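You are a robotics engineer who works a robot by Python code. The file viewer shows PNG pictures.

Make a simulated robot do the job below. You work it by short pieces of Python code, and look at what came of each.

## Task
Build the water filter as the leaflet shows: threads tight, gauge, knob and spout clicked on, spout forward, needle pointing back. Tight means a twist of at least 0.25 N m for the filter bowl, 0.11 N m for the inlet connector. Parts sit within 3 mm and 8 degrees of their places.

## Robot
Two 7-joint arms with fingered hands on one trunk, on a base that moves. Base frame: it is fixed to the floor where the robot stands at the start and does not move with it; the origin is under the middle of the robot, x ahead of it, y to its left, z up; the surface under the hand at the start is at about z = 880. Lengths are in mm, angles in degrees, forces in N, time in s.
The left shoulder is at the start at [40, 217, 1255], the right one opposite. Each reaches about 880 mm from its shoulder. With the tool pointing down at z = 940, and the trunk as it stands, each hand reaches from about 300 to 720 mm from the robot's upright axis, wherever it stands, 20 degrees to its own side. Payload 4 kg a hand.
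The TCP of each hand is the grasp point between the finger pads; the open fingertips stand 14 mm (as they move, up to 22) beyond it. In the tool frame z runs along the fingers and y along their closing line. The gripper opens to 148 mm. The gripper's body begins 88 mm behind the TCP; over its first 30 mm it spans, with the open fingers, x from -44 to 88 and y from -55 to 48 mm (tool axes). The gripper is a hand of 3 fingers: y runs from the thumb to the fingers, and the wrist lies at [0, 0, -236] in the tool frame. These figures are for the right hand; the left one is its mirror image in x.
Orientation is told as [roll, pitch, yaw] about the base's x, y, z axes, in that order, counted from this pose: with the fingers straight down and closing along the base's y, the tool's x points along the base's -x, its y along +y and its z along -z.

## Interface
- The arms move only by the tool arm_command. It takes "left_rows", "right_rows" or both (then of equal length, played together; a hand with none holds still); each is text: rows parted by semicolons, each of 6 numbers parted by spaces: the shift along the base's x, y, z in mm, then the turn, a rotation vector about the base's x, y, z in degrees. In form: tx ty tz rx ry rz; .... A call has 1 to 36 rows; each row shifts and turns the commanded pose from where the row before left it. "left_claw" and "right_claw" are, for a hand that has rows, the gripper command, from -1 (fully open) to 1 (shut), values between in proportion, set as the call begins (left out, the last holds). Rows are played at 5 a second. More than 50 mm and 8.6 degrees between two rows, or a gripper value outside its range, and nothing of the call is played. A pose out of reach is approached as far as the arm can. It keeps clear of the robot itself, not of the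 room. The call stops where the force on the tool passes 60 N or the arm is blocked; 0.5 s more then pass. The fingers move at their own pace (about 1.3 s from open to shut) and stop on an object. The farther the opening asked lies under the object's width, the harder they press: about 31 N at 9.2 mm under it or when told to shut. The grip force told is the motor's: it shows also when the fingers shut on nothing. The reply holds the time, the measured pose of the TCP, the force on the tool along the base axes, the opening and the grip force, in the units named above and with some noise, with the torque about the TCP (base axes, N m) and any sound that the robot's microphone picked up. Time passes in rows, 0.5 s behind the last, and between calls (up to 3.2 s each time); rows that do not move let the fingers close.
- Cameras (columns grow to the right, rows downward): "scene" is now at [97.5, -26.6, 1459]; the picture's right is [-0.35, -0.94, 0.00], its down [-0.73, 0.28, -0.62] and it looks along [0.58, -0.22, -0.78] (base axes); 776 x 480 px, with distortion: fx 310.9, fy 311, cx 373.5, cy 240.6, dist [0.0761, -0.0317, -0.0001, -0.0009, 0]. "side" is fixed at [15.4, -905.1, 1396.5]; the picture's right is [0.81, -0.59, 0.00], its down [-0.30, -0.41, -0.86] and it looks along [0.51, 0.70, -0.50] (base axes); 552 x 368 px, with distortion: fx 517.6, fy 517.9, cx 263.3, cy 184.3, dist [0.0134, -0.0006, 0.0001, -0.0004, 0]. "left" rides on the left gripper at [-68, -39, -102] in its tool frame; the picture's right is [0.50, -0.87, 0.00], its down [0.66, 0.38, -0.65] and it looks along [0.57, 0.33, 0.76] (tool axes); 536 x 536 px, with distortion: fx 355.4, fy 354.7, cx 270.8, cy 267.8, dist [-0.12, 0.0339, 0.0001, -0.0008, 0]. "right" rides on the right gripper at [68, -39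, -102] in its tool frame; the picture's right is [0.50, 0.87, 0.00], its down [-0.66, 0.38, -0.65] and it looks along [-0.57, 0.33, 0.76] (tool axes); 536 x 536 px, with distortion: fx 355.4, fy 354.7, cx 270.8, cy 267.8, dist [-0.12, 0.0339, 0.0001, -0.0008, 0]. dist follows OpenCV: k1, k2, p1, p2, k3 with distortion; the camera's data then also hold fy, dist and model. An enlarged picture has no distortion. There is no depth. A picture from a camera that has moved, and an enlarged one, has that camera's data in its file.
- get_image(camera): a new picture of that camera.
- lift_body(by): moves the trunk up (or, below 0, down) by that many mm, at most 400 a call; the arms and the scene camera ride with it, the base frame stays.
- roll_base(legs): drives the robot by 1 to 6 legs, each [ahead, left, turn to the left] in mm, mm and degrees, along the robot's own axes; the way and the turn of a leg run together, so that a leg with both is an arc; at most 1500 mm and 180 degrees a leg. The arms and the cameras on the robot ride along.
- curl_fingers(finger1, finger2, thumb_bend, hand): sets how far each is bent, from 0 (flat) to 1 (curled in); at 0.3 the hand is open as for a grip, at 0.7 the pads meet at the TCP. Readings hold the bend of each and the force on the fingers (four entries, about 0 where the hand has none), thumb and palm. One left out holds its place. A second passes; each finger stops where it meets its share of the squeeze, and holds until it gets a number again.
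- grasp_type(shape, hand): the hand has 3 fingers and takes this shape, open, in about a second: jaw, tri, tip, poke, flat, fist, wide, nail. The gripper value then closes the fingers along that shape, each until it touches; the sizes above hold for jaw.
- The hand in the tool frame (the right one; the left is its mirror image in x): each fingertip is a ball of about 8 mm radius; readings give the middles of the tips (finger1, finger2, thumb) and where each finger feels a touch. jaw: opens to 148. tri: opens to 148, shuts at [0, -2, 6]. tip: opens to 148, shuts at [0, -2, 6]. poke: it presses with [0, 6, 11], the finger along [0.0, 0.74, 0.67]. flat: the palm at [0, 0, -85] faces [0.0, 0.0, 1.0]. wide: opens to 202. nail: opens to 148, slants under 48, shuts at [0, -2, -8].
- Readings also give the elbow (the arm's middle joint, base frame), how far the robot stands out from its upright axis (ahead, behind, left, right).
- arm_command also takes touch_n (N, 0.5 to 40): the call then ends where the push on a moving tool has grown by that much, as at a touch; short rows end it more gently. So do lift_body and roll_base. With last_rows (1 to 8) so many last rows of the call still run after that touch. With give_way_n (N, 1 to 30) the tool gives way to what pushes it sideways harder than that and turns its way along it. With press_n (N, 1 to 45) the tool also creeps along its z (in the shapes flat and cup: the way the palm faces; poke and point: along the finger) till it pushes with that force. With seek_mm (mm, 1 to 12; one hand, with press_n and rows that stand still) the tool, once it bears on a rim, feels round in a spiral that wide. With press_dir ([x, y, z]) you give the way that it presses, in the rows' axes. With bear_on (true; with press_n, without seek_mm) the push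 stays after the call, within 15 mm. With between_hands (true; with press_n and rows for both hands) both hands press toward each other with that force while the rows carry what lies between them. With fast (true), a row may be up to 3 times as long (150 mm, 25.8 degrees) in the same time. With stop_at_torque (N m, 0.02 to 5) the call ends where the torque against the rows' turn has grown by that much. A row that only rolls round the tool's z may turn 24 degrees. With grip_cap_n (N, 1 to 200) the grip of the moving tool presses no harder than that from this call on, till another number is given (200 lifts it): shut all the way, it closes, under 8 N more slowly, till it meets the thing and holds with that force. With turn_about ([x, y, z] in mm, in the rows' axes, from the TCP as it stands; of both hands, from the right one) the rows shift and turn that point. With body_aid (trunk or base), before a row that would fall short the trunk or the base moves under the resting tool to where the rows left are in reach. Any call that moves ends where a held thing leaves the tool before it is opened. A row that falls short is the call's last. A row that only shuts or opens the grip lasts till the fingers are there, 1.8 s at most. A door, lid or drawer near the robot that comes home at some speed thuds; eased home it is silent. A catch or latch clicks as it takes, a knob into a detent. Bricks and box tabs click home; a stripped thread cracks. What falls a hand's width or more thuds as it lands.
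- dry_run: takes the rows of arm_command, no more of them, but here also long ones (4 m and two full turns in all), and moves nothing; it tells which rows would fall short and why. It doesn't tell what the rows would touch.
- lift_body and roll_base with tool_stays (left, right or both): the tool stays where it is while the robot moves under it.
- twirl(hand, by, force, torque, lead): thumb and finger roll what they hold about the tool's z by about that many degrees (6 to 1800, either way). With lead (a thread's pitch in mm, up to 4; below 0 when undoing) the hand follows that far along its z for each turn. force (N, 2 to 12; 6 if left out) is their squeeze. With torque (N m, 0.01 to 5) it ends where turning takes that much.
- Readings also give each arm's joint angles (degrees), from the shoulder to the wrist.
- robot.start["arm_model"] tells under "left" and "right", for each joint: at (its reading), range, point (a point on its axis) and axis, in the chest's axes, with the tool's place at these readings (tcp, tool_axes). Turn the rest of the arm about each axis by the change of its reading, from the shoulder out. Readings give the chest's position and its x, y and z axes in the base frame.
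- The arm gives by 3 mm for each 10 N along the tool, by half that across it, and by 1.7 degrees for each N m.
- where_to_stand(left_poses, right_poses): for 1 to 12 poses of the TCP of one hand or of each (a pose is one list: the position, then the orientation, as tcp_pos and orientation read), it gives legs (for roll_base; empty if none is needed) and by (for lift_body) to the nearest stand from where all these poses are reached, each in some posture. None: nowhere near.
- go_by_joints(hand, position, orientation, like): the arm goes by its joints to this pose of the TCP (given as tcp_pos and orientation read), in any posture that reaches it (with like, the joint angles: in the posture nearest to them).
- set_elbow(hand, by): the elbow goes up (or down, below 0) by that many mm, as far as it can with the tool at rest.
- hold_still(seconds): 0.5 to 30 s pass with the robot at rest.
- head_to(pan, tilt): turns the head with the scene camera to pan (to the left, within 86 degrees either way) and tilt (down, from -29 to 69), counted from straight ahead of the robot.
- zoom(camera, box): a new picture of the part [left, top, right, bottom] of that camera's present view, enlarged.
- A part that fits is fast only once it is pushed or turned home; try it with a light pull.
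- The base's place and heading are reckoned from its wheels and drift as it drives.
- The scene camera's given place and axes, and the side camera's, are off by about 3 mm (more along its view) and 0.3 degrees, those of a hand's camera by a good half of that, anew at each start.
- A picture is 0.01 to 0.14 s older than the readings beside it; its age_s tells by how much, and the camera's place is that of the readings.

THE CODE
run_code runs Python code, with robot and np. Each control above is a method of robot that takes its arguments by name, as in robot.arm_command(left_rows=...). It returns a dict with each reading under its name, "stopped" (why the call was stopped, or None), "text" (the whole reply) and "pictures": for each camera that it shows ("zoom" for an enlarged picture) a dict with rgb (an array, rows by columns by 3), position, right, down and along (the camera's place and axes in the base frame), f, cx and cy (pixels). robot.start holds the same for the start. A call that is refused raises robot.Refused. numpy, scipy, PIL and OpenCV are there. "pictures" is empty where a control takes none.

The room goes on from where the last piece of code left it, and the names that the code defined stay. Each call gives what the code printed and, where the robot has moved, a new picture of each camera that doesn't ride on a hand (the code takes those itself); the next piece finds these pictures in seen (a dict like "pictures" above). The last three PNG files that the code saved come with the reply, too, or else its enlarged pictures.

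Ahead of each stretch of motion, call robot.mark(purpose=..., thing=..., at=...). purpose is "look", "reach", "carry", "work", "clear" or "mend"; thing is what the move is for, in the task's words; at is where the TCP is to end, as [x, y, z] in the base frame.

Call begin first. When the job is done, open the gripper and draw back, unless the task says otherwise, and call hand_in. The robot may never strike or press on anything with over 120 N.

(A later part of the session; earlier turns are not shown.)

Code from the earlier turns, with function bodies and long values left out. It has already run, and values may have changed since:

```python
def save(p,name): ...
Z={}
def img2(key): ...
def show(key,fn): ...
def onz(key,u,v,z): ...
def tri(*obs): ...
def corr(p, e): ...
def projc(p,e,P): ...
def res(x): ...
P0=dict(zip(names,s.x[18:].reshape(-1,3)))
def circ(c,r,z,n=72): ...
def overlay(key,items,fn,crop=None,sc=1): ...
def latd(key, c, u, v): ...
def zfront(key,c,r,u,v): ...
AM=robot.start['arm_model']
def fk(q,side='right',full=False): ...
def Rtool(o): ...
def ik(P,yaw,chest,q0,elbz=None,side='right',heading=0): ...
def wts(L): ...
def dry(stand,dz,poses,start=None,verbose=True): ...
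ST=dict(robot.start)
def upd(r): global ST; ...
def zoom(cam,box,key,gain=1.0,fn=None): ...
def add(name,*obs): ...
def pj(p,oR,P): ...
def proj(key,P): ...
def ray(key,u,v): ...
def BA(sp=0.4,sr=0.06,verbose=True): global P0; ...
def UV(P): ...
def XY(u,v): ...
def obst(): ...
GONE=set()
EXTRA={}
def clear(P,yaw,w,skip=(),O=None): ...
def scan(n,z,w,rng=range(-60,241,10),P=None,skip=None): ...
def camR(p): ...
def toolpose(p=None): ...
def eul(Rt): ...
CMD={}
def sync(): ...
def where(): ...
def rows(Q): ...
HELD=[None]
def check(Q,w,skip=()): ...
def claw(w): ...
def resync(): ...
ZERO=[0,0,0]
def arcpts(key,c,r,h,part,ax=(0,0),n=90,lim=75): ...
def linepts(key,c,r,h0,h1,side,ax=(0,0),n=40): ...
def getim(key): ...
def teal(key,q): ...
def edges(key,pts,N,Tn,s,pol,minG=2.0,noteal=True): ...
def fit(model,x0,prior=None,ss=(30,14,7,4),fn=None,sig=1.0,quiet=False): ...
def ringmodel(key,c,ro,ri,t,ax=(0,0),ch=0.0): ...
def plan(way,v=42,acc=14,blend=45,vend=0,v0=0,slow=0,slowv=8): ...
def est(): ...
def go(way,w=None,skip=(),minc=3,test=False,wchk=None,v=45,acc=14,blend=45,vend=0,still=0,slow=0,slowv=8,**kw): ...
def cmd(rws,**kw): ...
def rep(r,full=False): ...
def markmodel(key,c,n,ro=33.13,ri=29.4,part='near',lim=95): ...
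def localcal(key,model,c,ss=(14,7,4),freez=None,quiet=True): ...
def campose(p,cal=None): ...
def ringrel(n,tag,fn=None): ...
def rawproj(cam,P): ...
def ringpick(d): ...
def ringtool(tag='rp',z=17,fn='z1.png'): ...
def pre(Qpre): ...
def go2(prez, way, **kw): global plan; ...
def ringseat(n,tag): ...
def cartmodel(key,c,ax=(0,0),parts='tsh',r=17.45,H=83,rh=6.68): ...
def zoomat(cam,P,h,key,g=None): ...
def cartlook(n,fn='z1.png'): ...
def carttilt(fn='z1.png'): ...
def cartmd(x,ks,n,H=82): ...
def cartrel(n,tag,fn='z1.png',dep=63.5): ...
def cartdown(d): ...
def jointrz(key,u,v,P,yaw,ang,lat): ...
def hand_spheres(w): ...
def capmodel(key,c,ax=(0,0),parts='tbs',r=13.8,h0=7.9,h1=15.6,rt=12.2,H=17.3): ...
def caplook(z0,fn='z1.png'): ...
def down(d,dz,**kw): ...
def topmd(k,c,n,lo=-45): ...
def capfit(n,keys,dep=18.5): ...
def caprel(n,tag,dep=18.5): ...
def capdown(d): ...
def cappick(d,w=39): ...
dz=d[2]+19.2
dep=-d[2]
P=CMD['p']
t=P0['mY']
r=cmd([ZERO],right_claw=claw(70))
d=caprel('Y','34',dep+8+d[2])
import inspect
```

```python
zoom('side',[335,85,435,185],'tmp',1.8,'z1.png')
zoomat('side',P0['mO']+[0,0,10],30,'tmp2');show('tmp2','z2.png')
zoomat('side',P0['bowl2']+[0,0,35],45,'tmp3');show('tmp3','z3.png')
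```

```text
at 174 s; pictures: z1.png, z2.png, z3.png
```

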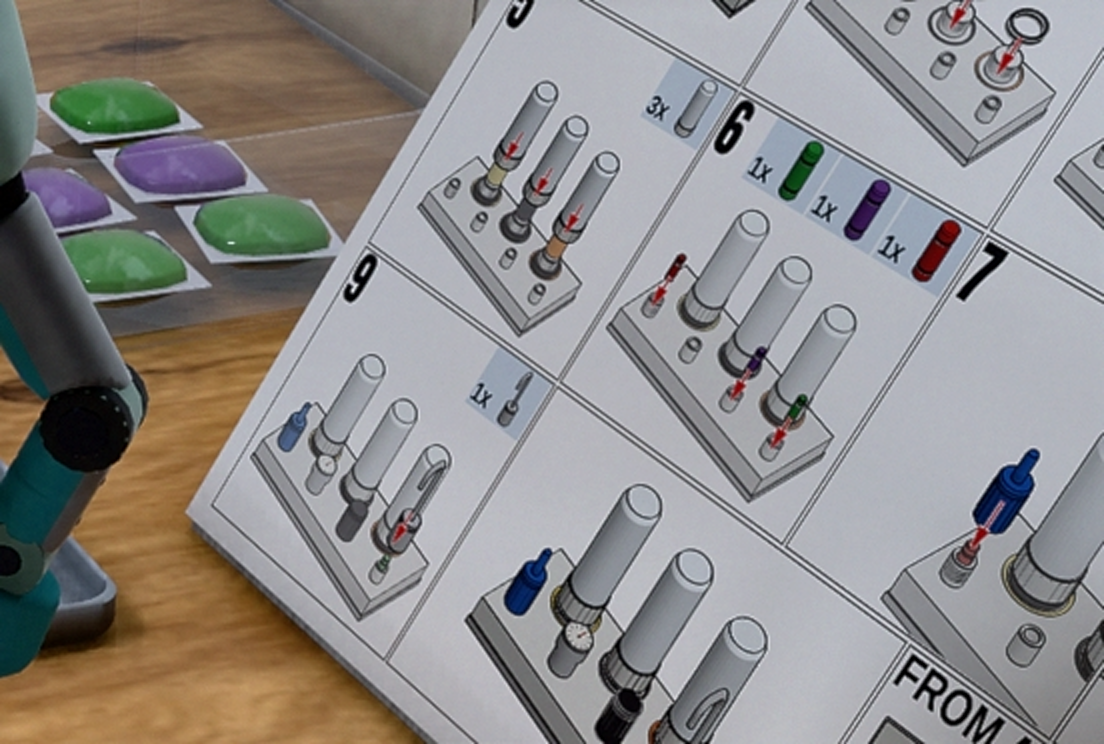

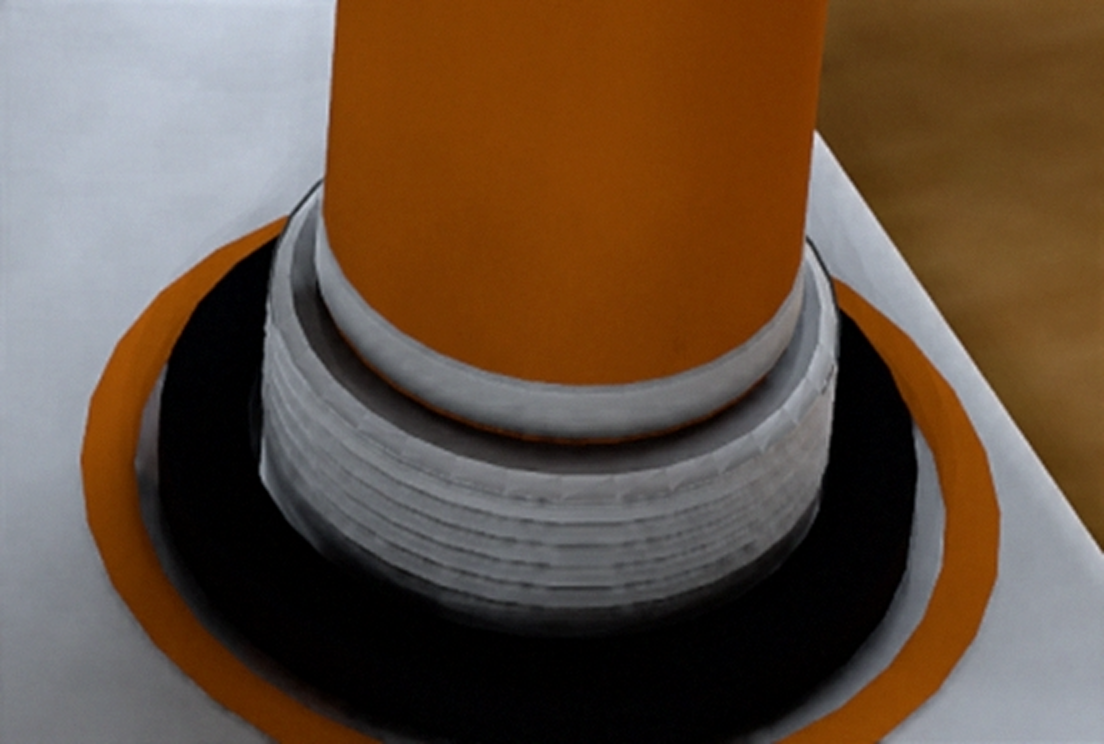

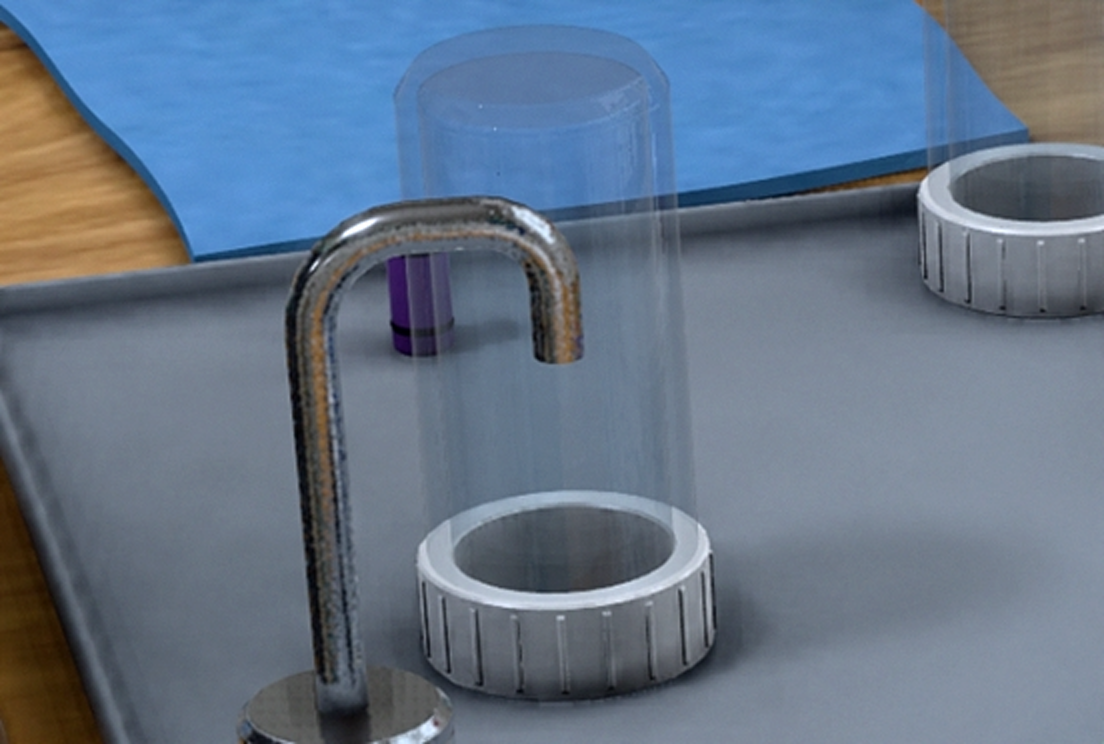

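```python
def bowlmd(k,c,ax=(0,0),parts='btis',ro=28.2,hb=0.8,rt=27.0,ht=19.3,ri=21.0,pb=None):
    M=[]
    if 'b' in parts: M.append((k,arcpts(k,c,ro,hb,'near',ax,n=60,lim=75),pb))
    if 't' in parts: M.append((k,arcpts(k,c,rt,ht,'far',ax,n=60,lim=80),-1))
    if 'i' in parts: M.append((k,arcpts(k,c,ri,ht,'all',ax,n=50),1))
    if 's' in parts: M+=[(k,linepts(k,c,ro,3,16,s,ax,n=16),None) for s in (1,-1)]
    return M
zoomat('scene',P0['bowl2']+[0,0,35],50,'sb2');zoomat('side',P0['bowl2']+[0,0,35],45,'db2')
c=P0['bowl2']
x=fit(lambda x:sum([bowlmd(k,[x[0],x[1],x[2]],ro=x[3],rt=x[4],ht=x[5],ri=x[6]) for k in ['sb2','db2']],[]),[c[0],c[1],883.3,28.2,27,19.3,21],ss=(14,7,4),fn='z1.png')
print([np.round(onz('sAll',*p,880)) for p in [(632,410),(875,318)]],[UV(onz('sAll',*p,880)) for p in [(632,410),(875,318)]],UV(P0['mY']))
```

```text
fit [553.95  98.39 881.37  27.52  27.94  20.28  21.09] n [59, 60, 98, 16, 10, 60, 60, 100, 16, 16] med 0.57
[array([ 745., -179.,  880.]), array([ 637., -582.,  880.])] [array([763.28,  62.6 , 880.  ]), array([ 787.24, -353.89,  880.  ])] [ 540.24 -191.61  910.8 ]
at 174 s; pictures: z1.png, z1_1.png
```

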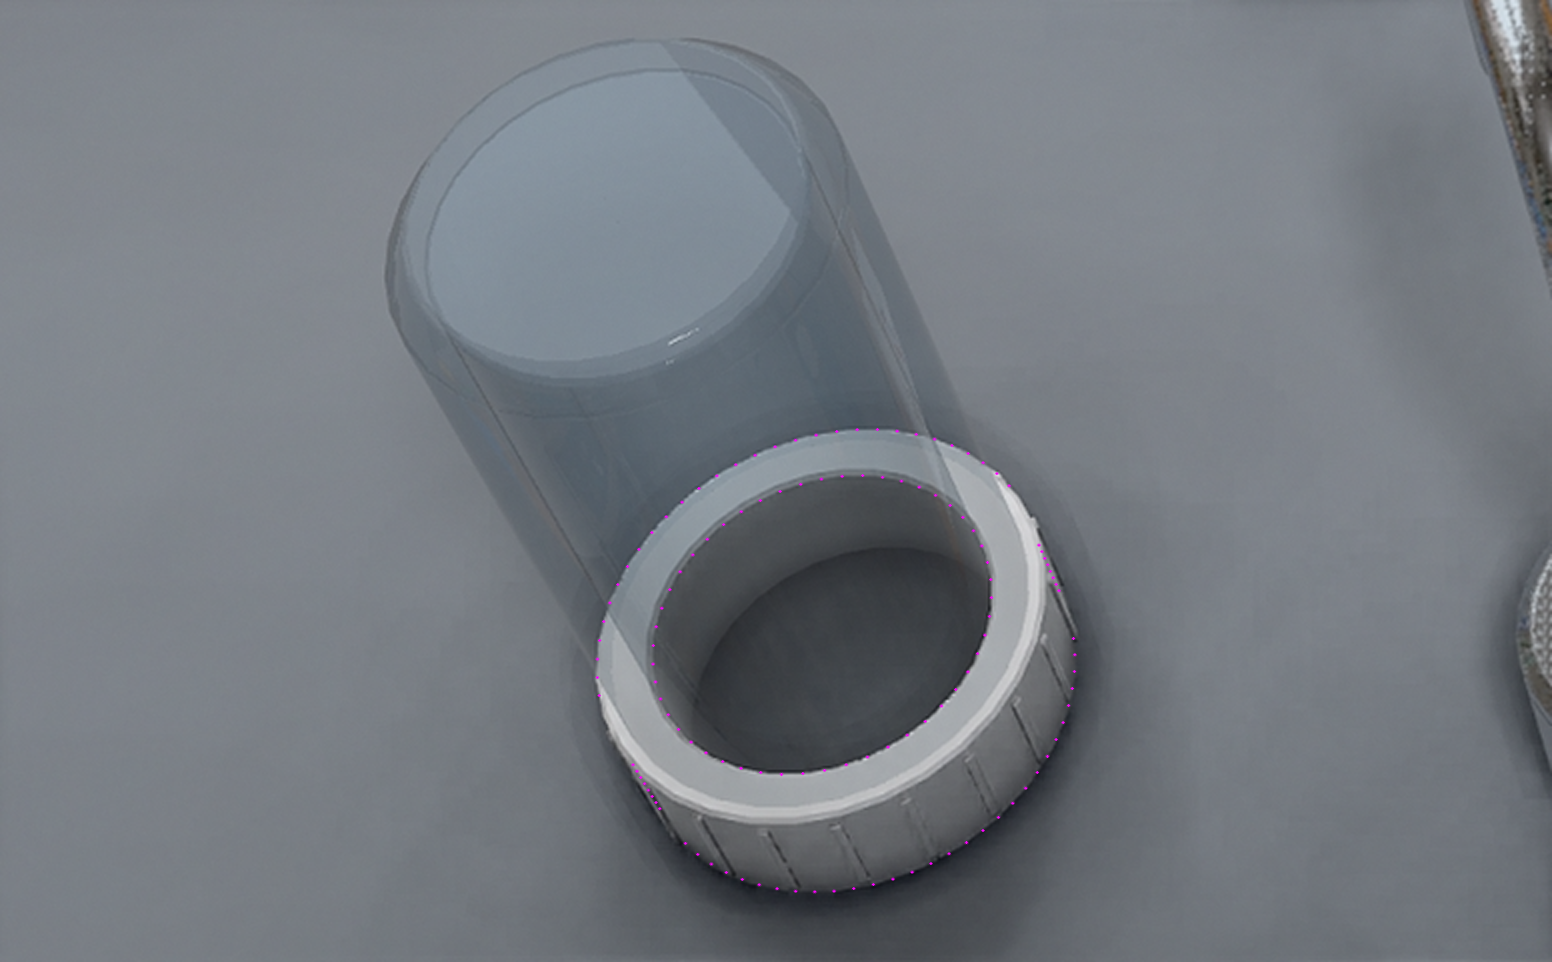

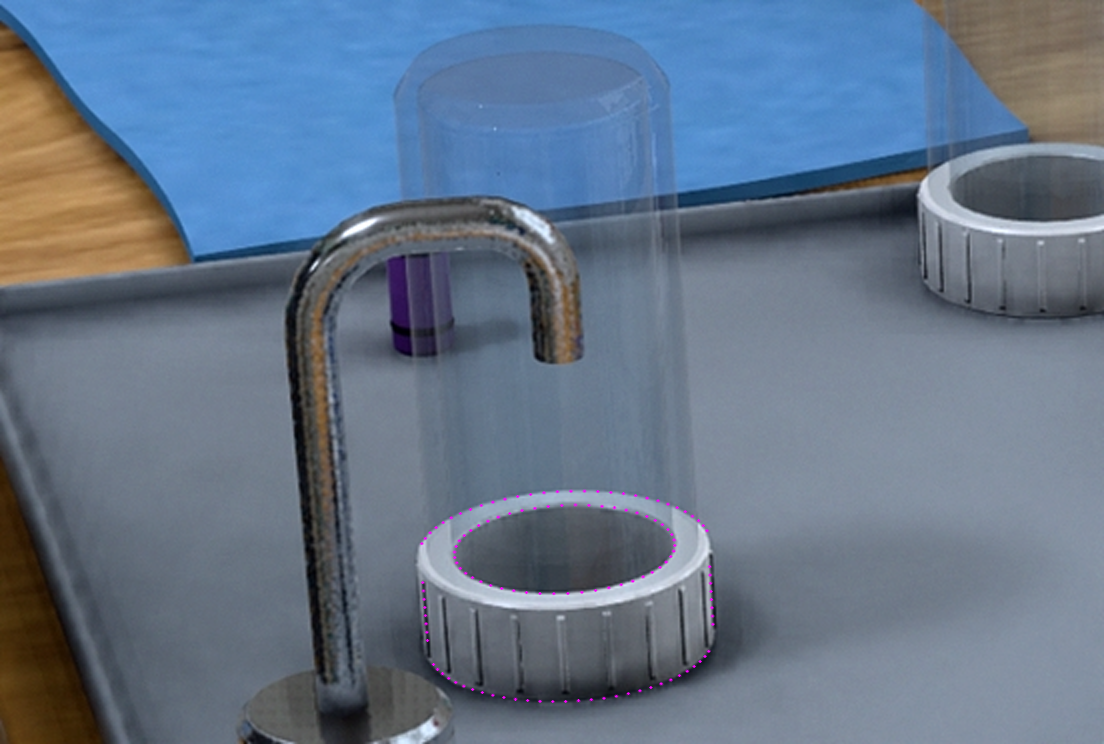

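```python
def bowlmd(k,c,ax=(0,0),parts='btis',ro=28.2,hb=1.0,rt=27.6,ht=19.9,ri=21.1,pb=None):
    M=[]
    if 'b' in parts: M.append((k,arcpts(k,c,ro,hb,'near',ax,n=60,lim=75),pb))
    if 't' in parts: M.append((k,arcpts(k,c,rt,ht,'far',ax,n=60,lim=80),-1))
    if 'i' in parts: M.append((k,arcpts(k,c,ri,ht,'all',ax,n=50),1))
    if 's' in parts: M+=[(k,linepts(k,c,ro+.2,3,16,s,ax,n=16),None) for s in (1,-1)]
    return M
CMD['yaw']=35
b=P0['bowl1'];P=CMD['p']
way=[[P[0],P[1],1056,38],[b[0],b[1],1050,107],[b[0],b[1],986,110]]
Q=go(way,w=72,test=True,blend=[(22,40),(45,35)])
print(np.round(Q))
robot.mark(purpose='reach',thing='filter bowl',at=[b[0],b[1],986])
r=go(way,w=72,blend=[(22,40),(45,35)])
zoom('right',[70,90,470,490],'rb',1.1,'z1.png')
```

```text
rows 15 clear (9.8, 'bowl1', array([ 597., -135., 1004.,  109.])) every row is in reach
[[ 453. -349. 1028.   35.]
 [ 453. -349. 1037.   36.]
 [ 458. -341. 1050.   40.]
 [ 469. -325. 1055.   46.]
 [ 484. -303. 1055.   53.]
 [ 499. -281. 1054.   60.]
 [ 513. -259. 1053.   67.]
 [ 528. -237. 1053.   74.]
 [ 543. -215. 1052.   81.]
 [ 558. -193. 1052.   88.]
 [ 573. -171. 1051.   96.]
 [ 587. -150. 1045.  103.]
 [ 596. -136. 1026.  108.]
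 [ 597. -135. 1004.  109.]
 [ 597. -135.  990.  110.]
 [ 597. -135.  986.  110.]]
rows 15 clear (9.8, 'bowl1', array([ 597., -135., 1004.,  109.])) every row is in reach
stop: None | clock=178.2 tcp_pos=[596.6, -135.0, 985.0] force=[-0.3, -0.3, -0.2] torque=[-0.02, 0.0, -0.02] gripper_width=71.6 grip_force=0.1 joint angles=[82.8, 61.7, -85.4, 102.3, -128.5, 107.8, -13.1] finger forces=[0.1, 0.1, 0.1, 0.1, 0.0, 0.0]
   est [ 596.45 -135.2   985.75] aim [ 597.05 -135.15  986.    110.  ] [ -0.23   0.07 109.75]
at 178 s; pictures: scene, side, z1.png
```

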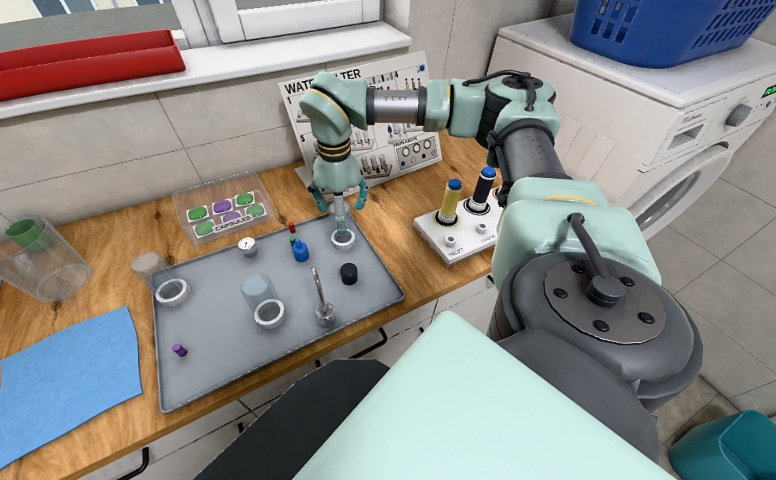

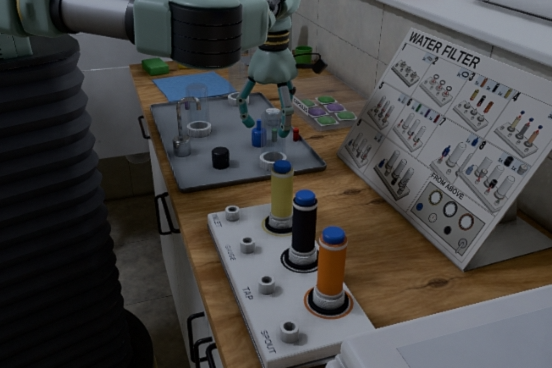

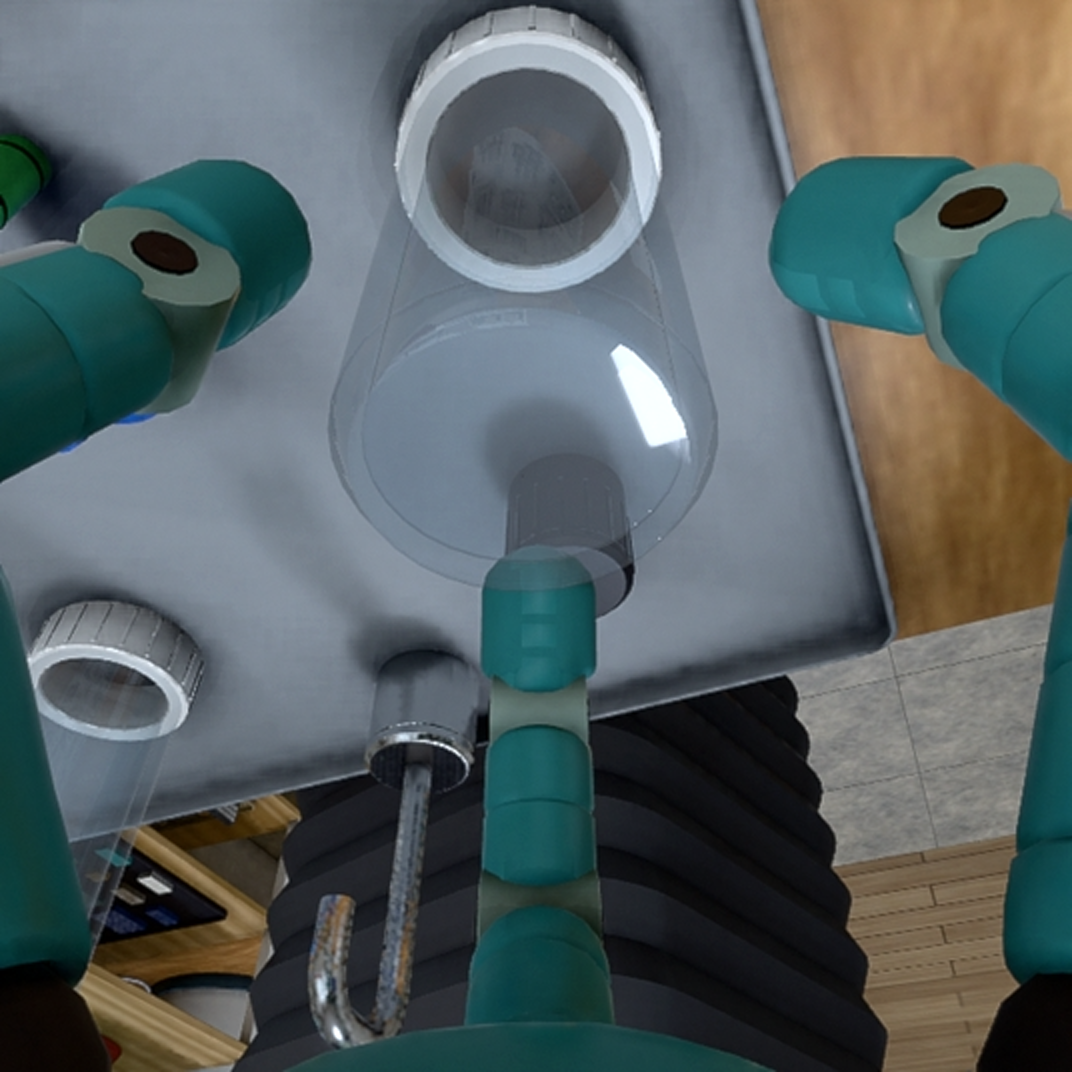

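```python
def bowlhand(key='rb',fn='z1.png',dep=None,tilt=False):
    zoom('right',[110,70,430,390],key,1.1);P,Rt=toolpose()
    z0=883.3 if dep is None else P[2]-dep
    x=fit(lambda x:bowlmd(key,x[:3],parts='bti'),[P[0],P[1],z0],prior=[1e3,1e3,6],ss=(40,22,12,7,4),fn=fn)
    print('rel',x[:3]-P,'tool',Rt.T@(x[:3]-P),eul(Rt));return x[:3]-P
d=bowlhand()
x=np.array([*(toolpose()[0]+d)])
rr=fit(lambda y:[('rb',linepts('rb',[y[0],y[1],x[2]],y[2],60,104,s,n=50),None) for s in (1,-1)],[x[0],x[1],25.3],prior=[1,1,3],ss=(14,7,4))
y=fit(lambda y:[('rb',arcpts('rb',x,y[0],y[1],'far',n=80,lim=80),None)],[25.3,109],ss=(14,7,4),fn='z2.png')
```

```text
fit [ 597.67 -134.25  882.77] n [59, 60, 100] med 1.02
rel [   1.98    1.19 -103.49] tool [ -0.58  -1.84 103.5 ] [ -0.23   0.07 109.75]
fit [ 597.65 -134.28   25.6 ] n [47, 46] med 0.36
fit [ 29.58 103.56] n [39] med 2.12
at 178 s; pictures: z1.png, z2.png
```

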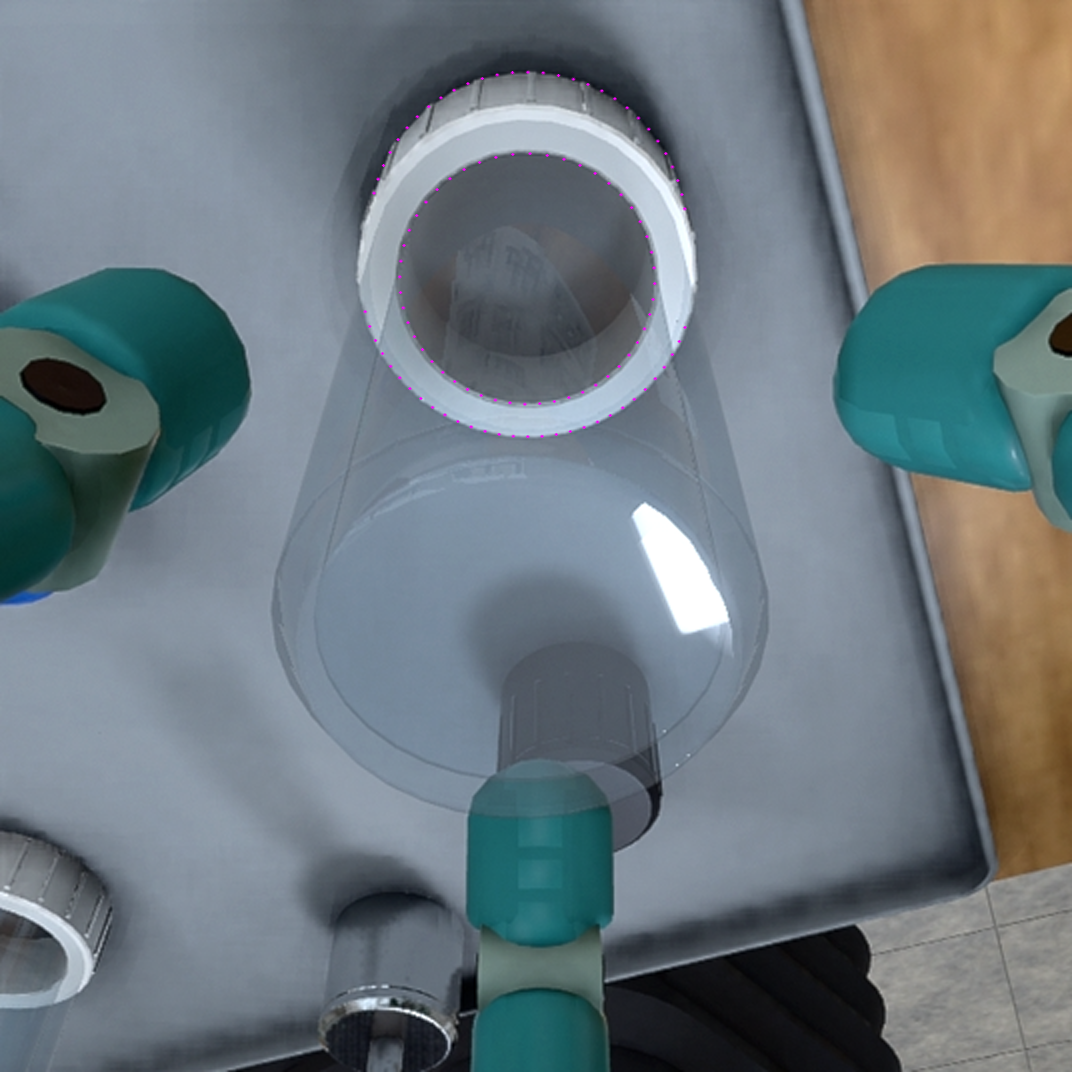

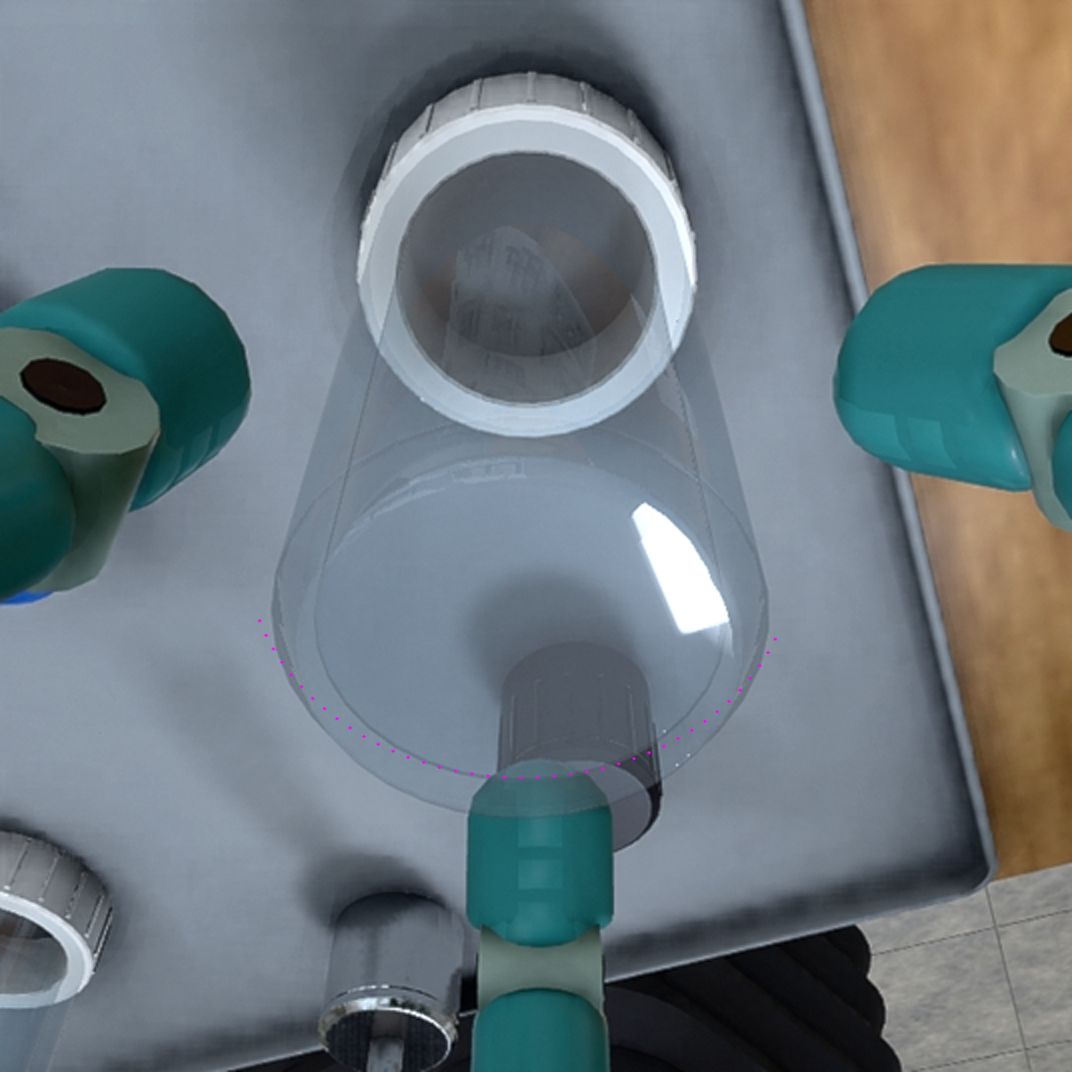

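```python
y=fit(lambda y:[('rb',arcpts('rb',x,y[0],y[1],'far',n=80,lim=70),None)],[23.5,117],ss=(14,7,4))
cmd([[d[0]*.7,d[1]*.7,0],[d[0]*.3,d[1]*.3,0]],right_claw=claw(59))
d=bowlhand()
if np.hypot(d[0],d[1])<1.0:
    r=cmd([[d[0]*.5,d[1]*.5,0]]+[ZERO]*4,right_claw=1,grip_cap_n=14)
    d=bowlhand()
    print(r['text'])
```

```text
fit [ 22.45 116.7 ] n [47] med 0.76
stop: None | clock=179.1 tcp_pos=[596.9, -133.9, 988.0] force=[0.1, 1.1, 0.0] torque=[0.01, -0.01, 0.01] gripper_width=58.7 grip_force=0.1 joint angles=[83.0, 61.3, -85.4, 101.9, -128.5, 108.0, -13.3] finger forces=[0.0, 0.0, 0.0, 0.1, 0.0, 0.0]
   at [ 596.96 -134.08  987.24] [ -0.21   0.14 109.83]
fit [ 596.79 -134.42  881.54] n [60, 60, 100] med 0.89
rel [  -0.23   -0.16 -104.95] tool [ -0.19   0.66 104.95] [ -0.21   0.14 109.83]
stop: None | clock=180.8 tcp_pos=[597.1, -135.8, 986.8] force=[-0.7, -0.2, 0.0] torque=[0.0, 0.0, 0.02] gripper_width=45.5 grip_force=13.8 joint angles=[83.1, 61.4, -85.5, 101.7, -128.5, 108.0, -13.6] finger forces=[12.1, 12.1, 0.0, 0.1, 12.2, 0.1]
   extra: {'right_mean force': [0.3, 0.07, 0.14], 'right_touch': [[21.8, 11.9, 6.2], [-21.4, 12.5, 5.0], [-1.0, -24.6, 6.1]]}
   at [ 597.3  -135.9   987.48] [ -0.18   0.1  109.65]
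fit [ 596.2  -134.97  883.27] n [60, 60, 97] med 0.9
rel [  -1.3     1.04 -104.89] tool [ -1.59   1.19 104.89] [ -0.18   0.1  109.65]
clock: 180.8
left_tcp_pos: [472.3, 572.4, 1070.1]
left_orientation: [0.1, 0.2, 0.3]
left_force: [-0.4, -0.1, 0.2]
left_mean force: [-0.04, -0.11, 0.03]
left_torque: [0.0, -0.02, 0.01]
left_gripper_width: 148.1
left_grip_force: 0.0
left_shape: jaw
left_bend: [0.3, 0.3, 0.3]
left_finger forces: [0.0, 0.0, 0.0, 0.1, 0.0, 0.0]
left_fingertips: [[-71.4, 40.3, 6.4], [70.4, 40.5, 6.5], [0.1, -81.7, 5.9]]
left_joint angles: [103.9, 72.6, -94.8, 129.3, -119.7, 115.1, -71.3]
left_elbow: [293.5, 787.0, 1284.7]
right_tcp_pos: [597.1, -135.8, 986.8]
right_orientation: [-0.1, 0.2, 109.4]
right_force: [-0.7, -0.2, 0.0]
right_mean force: [0.3, 0.07, 0.14]
right_torque: [0.0, 0.0, 0.02]
right_gripper_width: 45.5
right_grip_force: 13.8
right_shape: jaw
right_bend: [0.58, 0.58, 0.58]
right_finger forces: [12.1, 12.1, 0.0, 0.1, 12.2, 0.1]
right_fingertips: [[26.2, 15.0, 6.4], [-25.8, 16.1, 4.8], [0.0, -29.9, 5.9]]
right_touch: [[21.8, 11.9, 6.2], [-21.4, 12.5, 5.0], [-1.0, -24.6, 6.1]]
right_joint angles: [83.1, 61.4, -85.5, 101.7, -128.5, 108.0, -13.6]
right_elbow: [358.7, -292.3, 1231.4]
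right joints allow a turn about the tool's z of: [210.0, -160.0]
trunk travel left (down, up): [-422.0, 83.0]
robot x, y, heading: [119.6, 229.9, 0.6]
stands out: [561.0, 276.0, 624.0, 593.0]
chest position: [123.7, 228.7, 1252.8]
chest axes: [[1.0, 0.0054, -0.0037], [-0.0054, 1.0, 0.0001], [0.0037, -0.0001, 1.0]]
head pan, tilt: [-45.9, 49.0]
at 181 s; pictures: scene, side, z1.png
```

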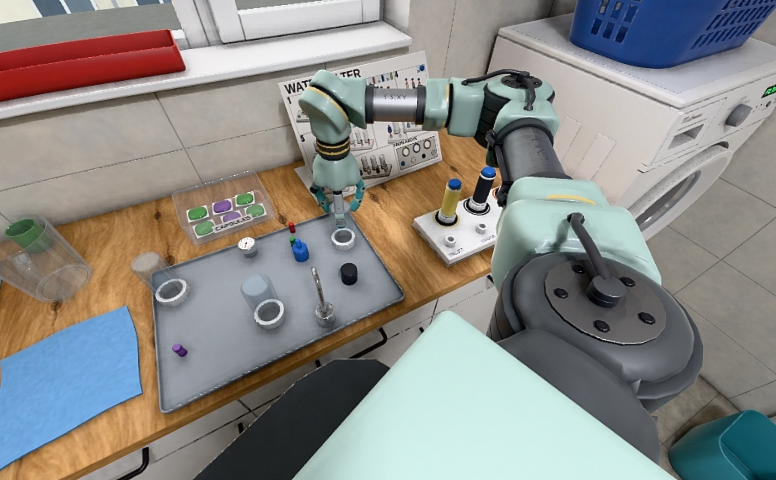

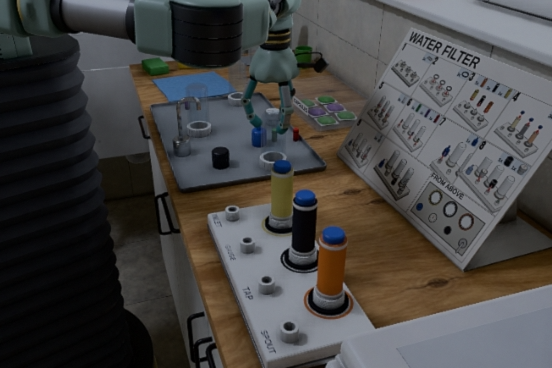

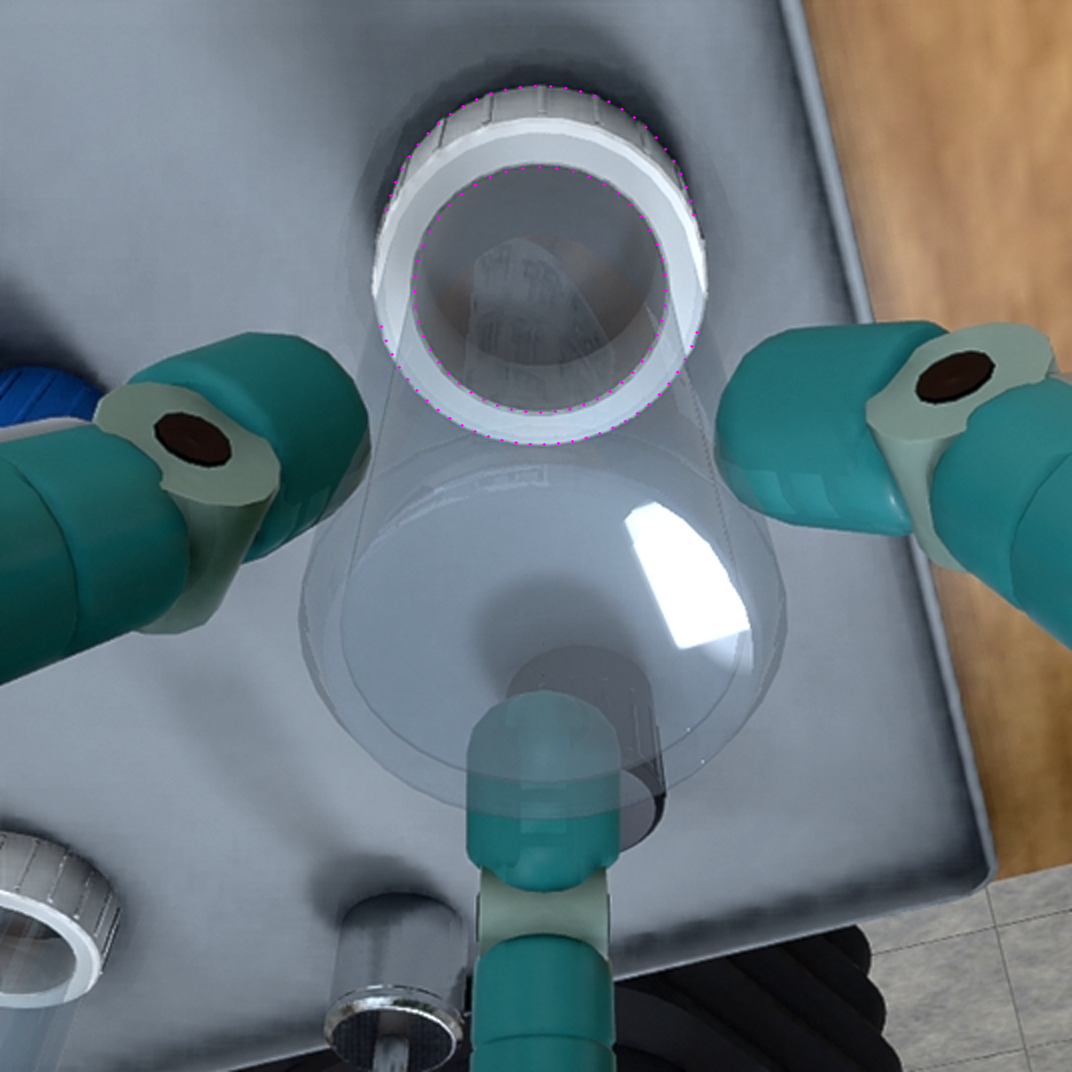

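```python
GONE.add('bowl1');HELD[0]=(28.8,105)
P=CMD['p'];m=P0['mO']
way=[[P[0],P[1],1080,116],[520,-285,1148,142],[m[0],m[1],1146,176],[m[0],m[1],1125,178]]
Q=go2([2,6],way,test=True,blend=[(70,50),(60,60),(30,14)],skip=('Ocart',));print(np.round(Q))
robot.mark(purpose='carry',thing='filter bowl',at=[m[0],m[1],1030])
r=go2([2,6],way,blend=[(70,50),(60,60),(30,14)],skip=('Ocart',))
print(r["right joints allow a turn about the tool's z of"])
zoomat('side',[m[0],m[1],1020],60,'d40');show('d40','z1.png')
zoomat('scene',[m[0],m[1],1020],50,'s40');show('s40','z2.png')
d=bowlhand(fn='z3.png',dep=105)
```

```text
rows 18 clear (17.9, 'held-Kcart', array([ 422., -476., 1146.,  168.])) right hand would fall short: row 16 (row 16: joint 3, 7 at its end (1 is at the shoulder); short by 7.0 mm and 1.0 degrees; another posture of the arm reaches the last pose; with body_aid the robot looks for a place from which the rows are in reach)
[[ 597. -136.  987.  110.]
 [ 597. -136.  989.  110.]
 [ 597. -136.  995.  110.]
 [ 597. -136. 1009.  111.]
 [ 596. -138. 1036.  113.]
 [ 590. -149. 1073.  117.]
 [ 575. -179. 1099.  123.]
 [ 557. -214. 1116.  130.]
 [ 538. -249. 1131.  136.]
 [ 519. -286. 1142.  142.]
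 [ 500. -324. 1147.  147.]
 [ 480. -362. 1147.  153.]
 [ 461. -401. 1147.  158.]
 [ 441. -439. 1147.  163.]
 [ 422. -476. 1146.  168.]
 [ 407. -506. 1146.  173.]
 [ 397. -526. 1142.  176.]
 [ 394. -531. 1130.  178.]
 [ 394. -531. 1125.  178.]]
rows 18 clear (17.9, 'held-Kcart', array([ 422., -476., 1146.,  168.])) right hand would fall short: row 16 (row 16: joint 3, 7 at its end (1 is at the shoulder); short by 7.0 mm and 1.0 degrees; another posture of the arm reaches the last pose; with body_aid the robot looks for a place from which the rows are in reach)
Traceback (most recent call last):
  File "code83", line 6, in <module>
    r=go2([2,6],way,blend=[(70,50),(60,60),(30,14)],skip=('Ocart',))
  File "code42", line 15, in go2
    try: return go(way,**kw)
                ~~^^^^^^^^^^
  File "code29", line 37, in go
    assert c[0]>=minc and 'every row is in reach' in dr
           ^^^^^^^^^^^^^^^^^^^^^^^^^^^^^^^^^^^^^^^^^^^^
AssertionError
at 181 s; pictures: scene, side
```

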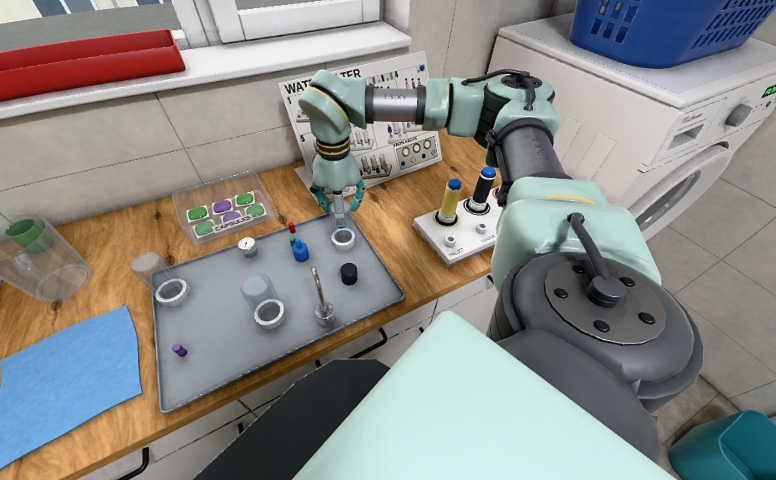

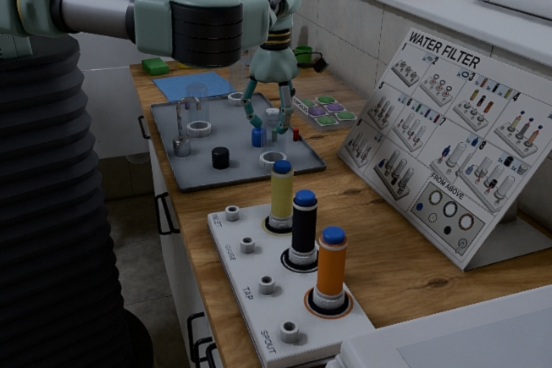

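```python
print([j['range'] for j in AM['joints']] if 'joints' in AM else AM)
for yw in (170,160,150,140):
    way=[[P[0],P[1],1080,116],[520,-285,1146,110+(yw-110)*.48],[m[0],m[1],1144,yw-2],[m[0],m[1],1125,yw],[m[0],m[1],1020,yw]]
    print(yw);Q=go2([2,6],way,test=True,blend=[(70,50),(60,60),(30,14),5],skip=('Ocart','pinO'))
```

```text
{'left': {'at': [88.37, 40.49, -93.25, 105.66, -125.19, 104.06, -57.35], 'range': [[-66.0, 170.0], [-23.0, 147.0], [-147.0, 147.0], [2.0, 144.0], [-164.0, 164.0], [-164.0, 164.0], [-172.0, 172.0]], 'point': [[34.4, 146.4, 1.0], [34.4, 216.5, 1.0], [117.7, 287.6, -1.0], [331.5, 430.8, -7.8], [395.9, 362.9, -14.7], [474.7, 191.6, -26.9], [475.2, 191.6, -81.9]], 'axis': [[0.0, -1.0, 0.0], [0.0239, 0.0, 0.9997], [-0.7604, -0.6493, 0.0182], [-0.0607, 0.0432, -0.9972], [-0.4174, 0.9064, 0.0647], [0.4632, 0.7292, 0.5038], [-0.0079, 0.0001, 1.0]], 'slides': [False, False, False, False, False, False, False], 'tcp': [476.6, 191.6, -262.6], 'tool_axes': [[-1.0, 0.0, -0.0079], [0.0, 1.0, -0.0001], [0.0079, -0.0001, -1.0]]}, 'right': {'at': [97.53, 39.98, -70.33, 130.72, -117.24, 131.45, 136.52], 'range': [[-66.0, 170.0], [-23.0, 147.0], [-147.0, 147.0], [2.0, 144.0], [-164.0, 164.0], [-164.0, 164.0], [-172.0, 172.0]], 'point': [[34.4, -146.5, 1.0], [34.4, -216.6, 1.0], [117.6, -287.0, 12.3], [328.3, -429.6, 51.4], [349.8, -344.2, 83.9], [335.5, -161.7, 130.6], [335.9, -161.7, 75.6]], 'axis': [[0.0, -1.0, 0.0], [0.1355, 0.0, -0.9908], [0.7592, -0.6425, 0.1038], [-0.3419, -0.258, 0.9036], [-0.0755, 0.966, 0.2472], [-0.6235, 0.5979, -0.5038], [0.0072, 0.0016, -1.0]], 'slides': [False, False, False, False, False, False, False], 'tcp': [337.2, -161.4, -105.1], 'tool_axes': [[-1.0, 0.0021, -0.0072], [0.0021, 1.0, 0.0016], [0.0072, 0.0016, -1.0]]}}
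170
rows 20 clear (15.9, 'held-Kcart', array([ 422., -476., 1144.,  162.])) every row is in reach
160
rows 20 clear (15.9, 'held-Kcart', array([ 422., -476., 1144.,  153.])) every row is in reach
150
rows 20 clear (15.9, 'held-Kcart', array([ 422., -476., 1144.,  144.])) every row is in reach
140
rows 20 clear (15.9, 'held-Kcart', array([ 422., -476., 1144.,  135.])) every row is in reach
at 181 s; pictures: scene, side
```

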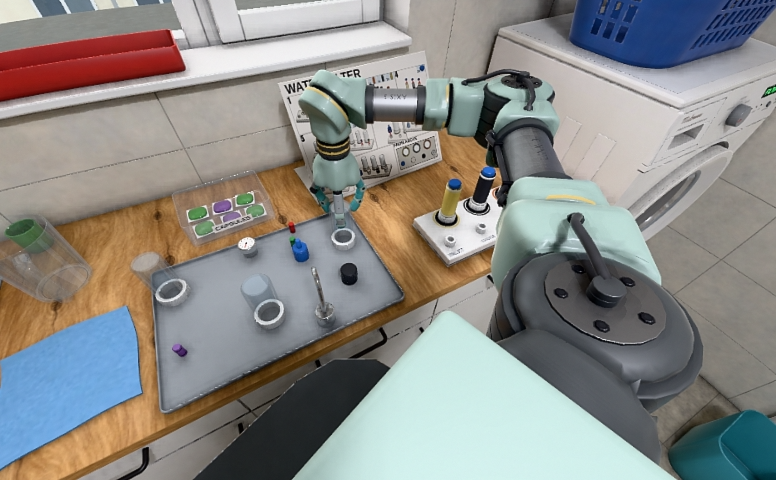

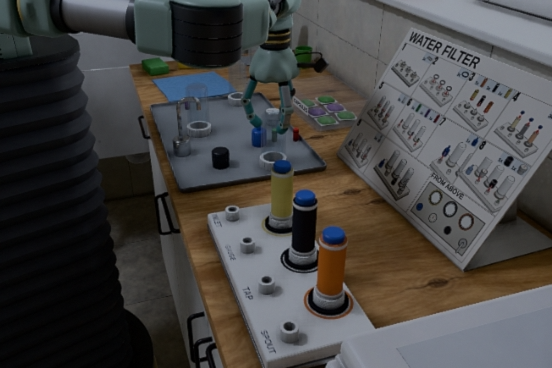

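```python
q=np.array(ST['right_joint angles']);chest=np.array([123.7,228.7,1252.8])
for n in ['mO','mK','mY']:
    for z in (1144,1025):
        for ez in (-20,30):
            s_,e_,el_=ik([P0[n][0],P0[n][1],z],110,chest,q,ez);print(n,z,ez,np.round(s_),round(e_,1))
```

```text
mO 1144 -20 [  65.   83.  -23.   52. -211.  180. -151.] 0.1
mO 1144 30 [ 129.   86. -103.   52. -164.  147. -116.] 0.0
mO 1025 -20 [ 164.   94. -154.   58. -140.  119.  -94.] 0.0
mO 1025 30 [  12.   95.  -22.   58. -112.  102.  -85.] 0.0
mK 1144 -20 [-155.   94.  187.   78. -191.  179. -124.] 0.0
mK 1144 30 [  26.   93.   -6.   78. -148.  143.  -90.] 0.0
mK 1025 -20 [ 130.   96. -124.   83. -135.  119.  -72.] 0.0
mK 1025 30 [  42.   97.  -48.   83. -116.  102.  -64.] 0.0
mY 1144 -20 [  44.   84.  -15.   95. -182.  179. -102.] 0.0
mY 1144 30 [-192.   87.  211.   95. -140.  141.  -68.] 0.0
mY 1025 -20 [ 151.   94. -146.   99. -133.  118.  -53.] 0.0
mY 1025 30 [  23.   95.  -27.   99. -118.  103.  -45.] 0.0
at 181 s; pictures: none, as the robot has not moved
```

```python
P=CMD['p'];m=P0['mO']
way=[[P[0],P[1],1080,114],[520,-285,1143,128],[m[0],m[1],1141,144],[m[0],m[1],1126,145]]
robot.mark(purpose='carry',thing='filter bowl',at=[m[0],m[1],1030])
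r=go2([2,6],way,blend=[(70,50),(60,60),(25,10)],skip=('Ocart',))
print(r["right joints allow a turn about the tool's z of"],r['chest position'])
zoomat('side',[m[0],m[1],1020],60,'d40');show('d40','z1.png')
zoomat('scene',[m[0],m[1],1020],50,'s40');show('s40','z2.png')
d=bowlhand(fn='z3.png',dep=105)
```

```text
rows 18 clear (12.9, 'held-Kcart', array([ 419., -483., 1141.,  141.])) every row is in reach
stop: None | clock=185.5 tcp_pos=[395.2, -532.9, 1125.6] force=[0.2, -0.4, -0.4] torque=[0.01, 0.01, 0.01] gripper_width=46.6 grip_force=14.6 joint angles=[124.8, 88.5, -99.5, 54.5, -161.4, 143.8, -147.8] finger forces=[13.7, 12.8, 0.0, 0.1, 13.1, 0.0]
   extra: {'right_touch': [[21.8, 11.9, 4.3], [-22.3, 13.1, 5.5], [-0.4, -25.2, 4.7]]}
   est [ 394.22 -532.05 1125.47] aim [ 393.99 -530.89 1126.    145.  ] [ -0.03  -0.1  144.74]
[320.0, -20.0] [123.2, 229.0, 1253.2]
fit [ 392.1  -532.66 1019.81] n [57, 16, 93] med 0.96
rel [  -1.37   -0.29 -104.98] tool [ -0.77   1.09 104.98] [ -0.03  -0.1  144.74]
at 185 s; pictures: scene, side, z1.png, z2.png, z3.png
```

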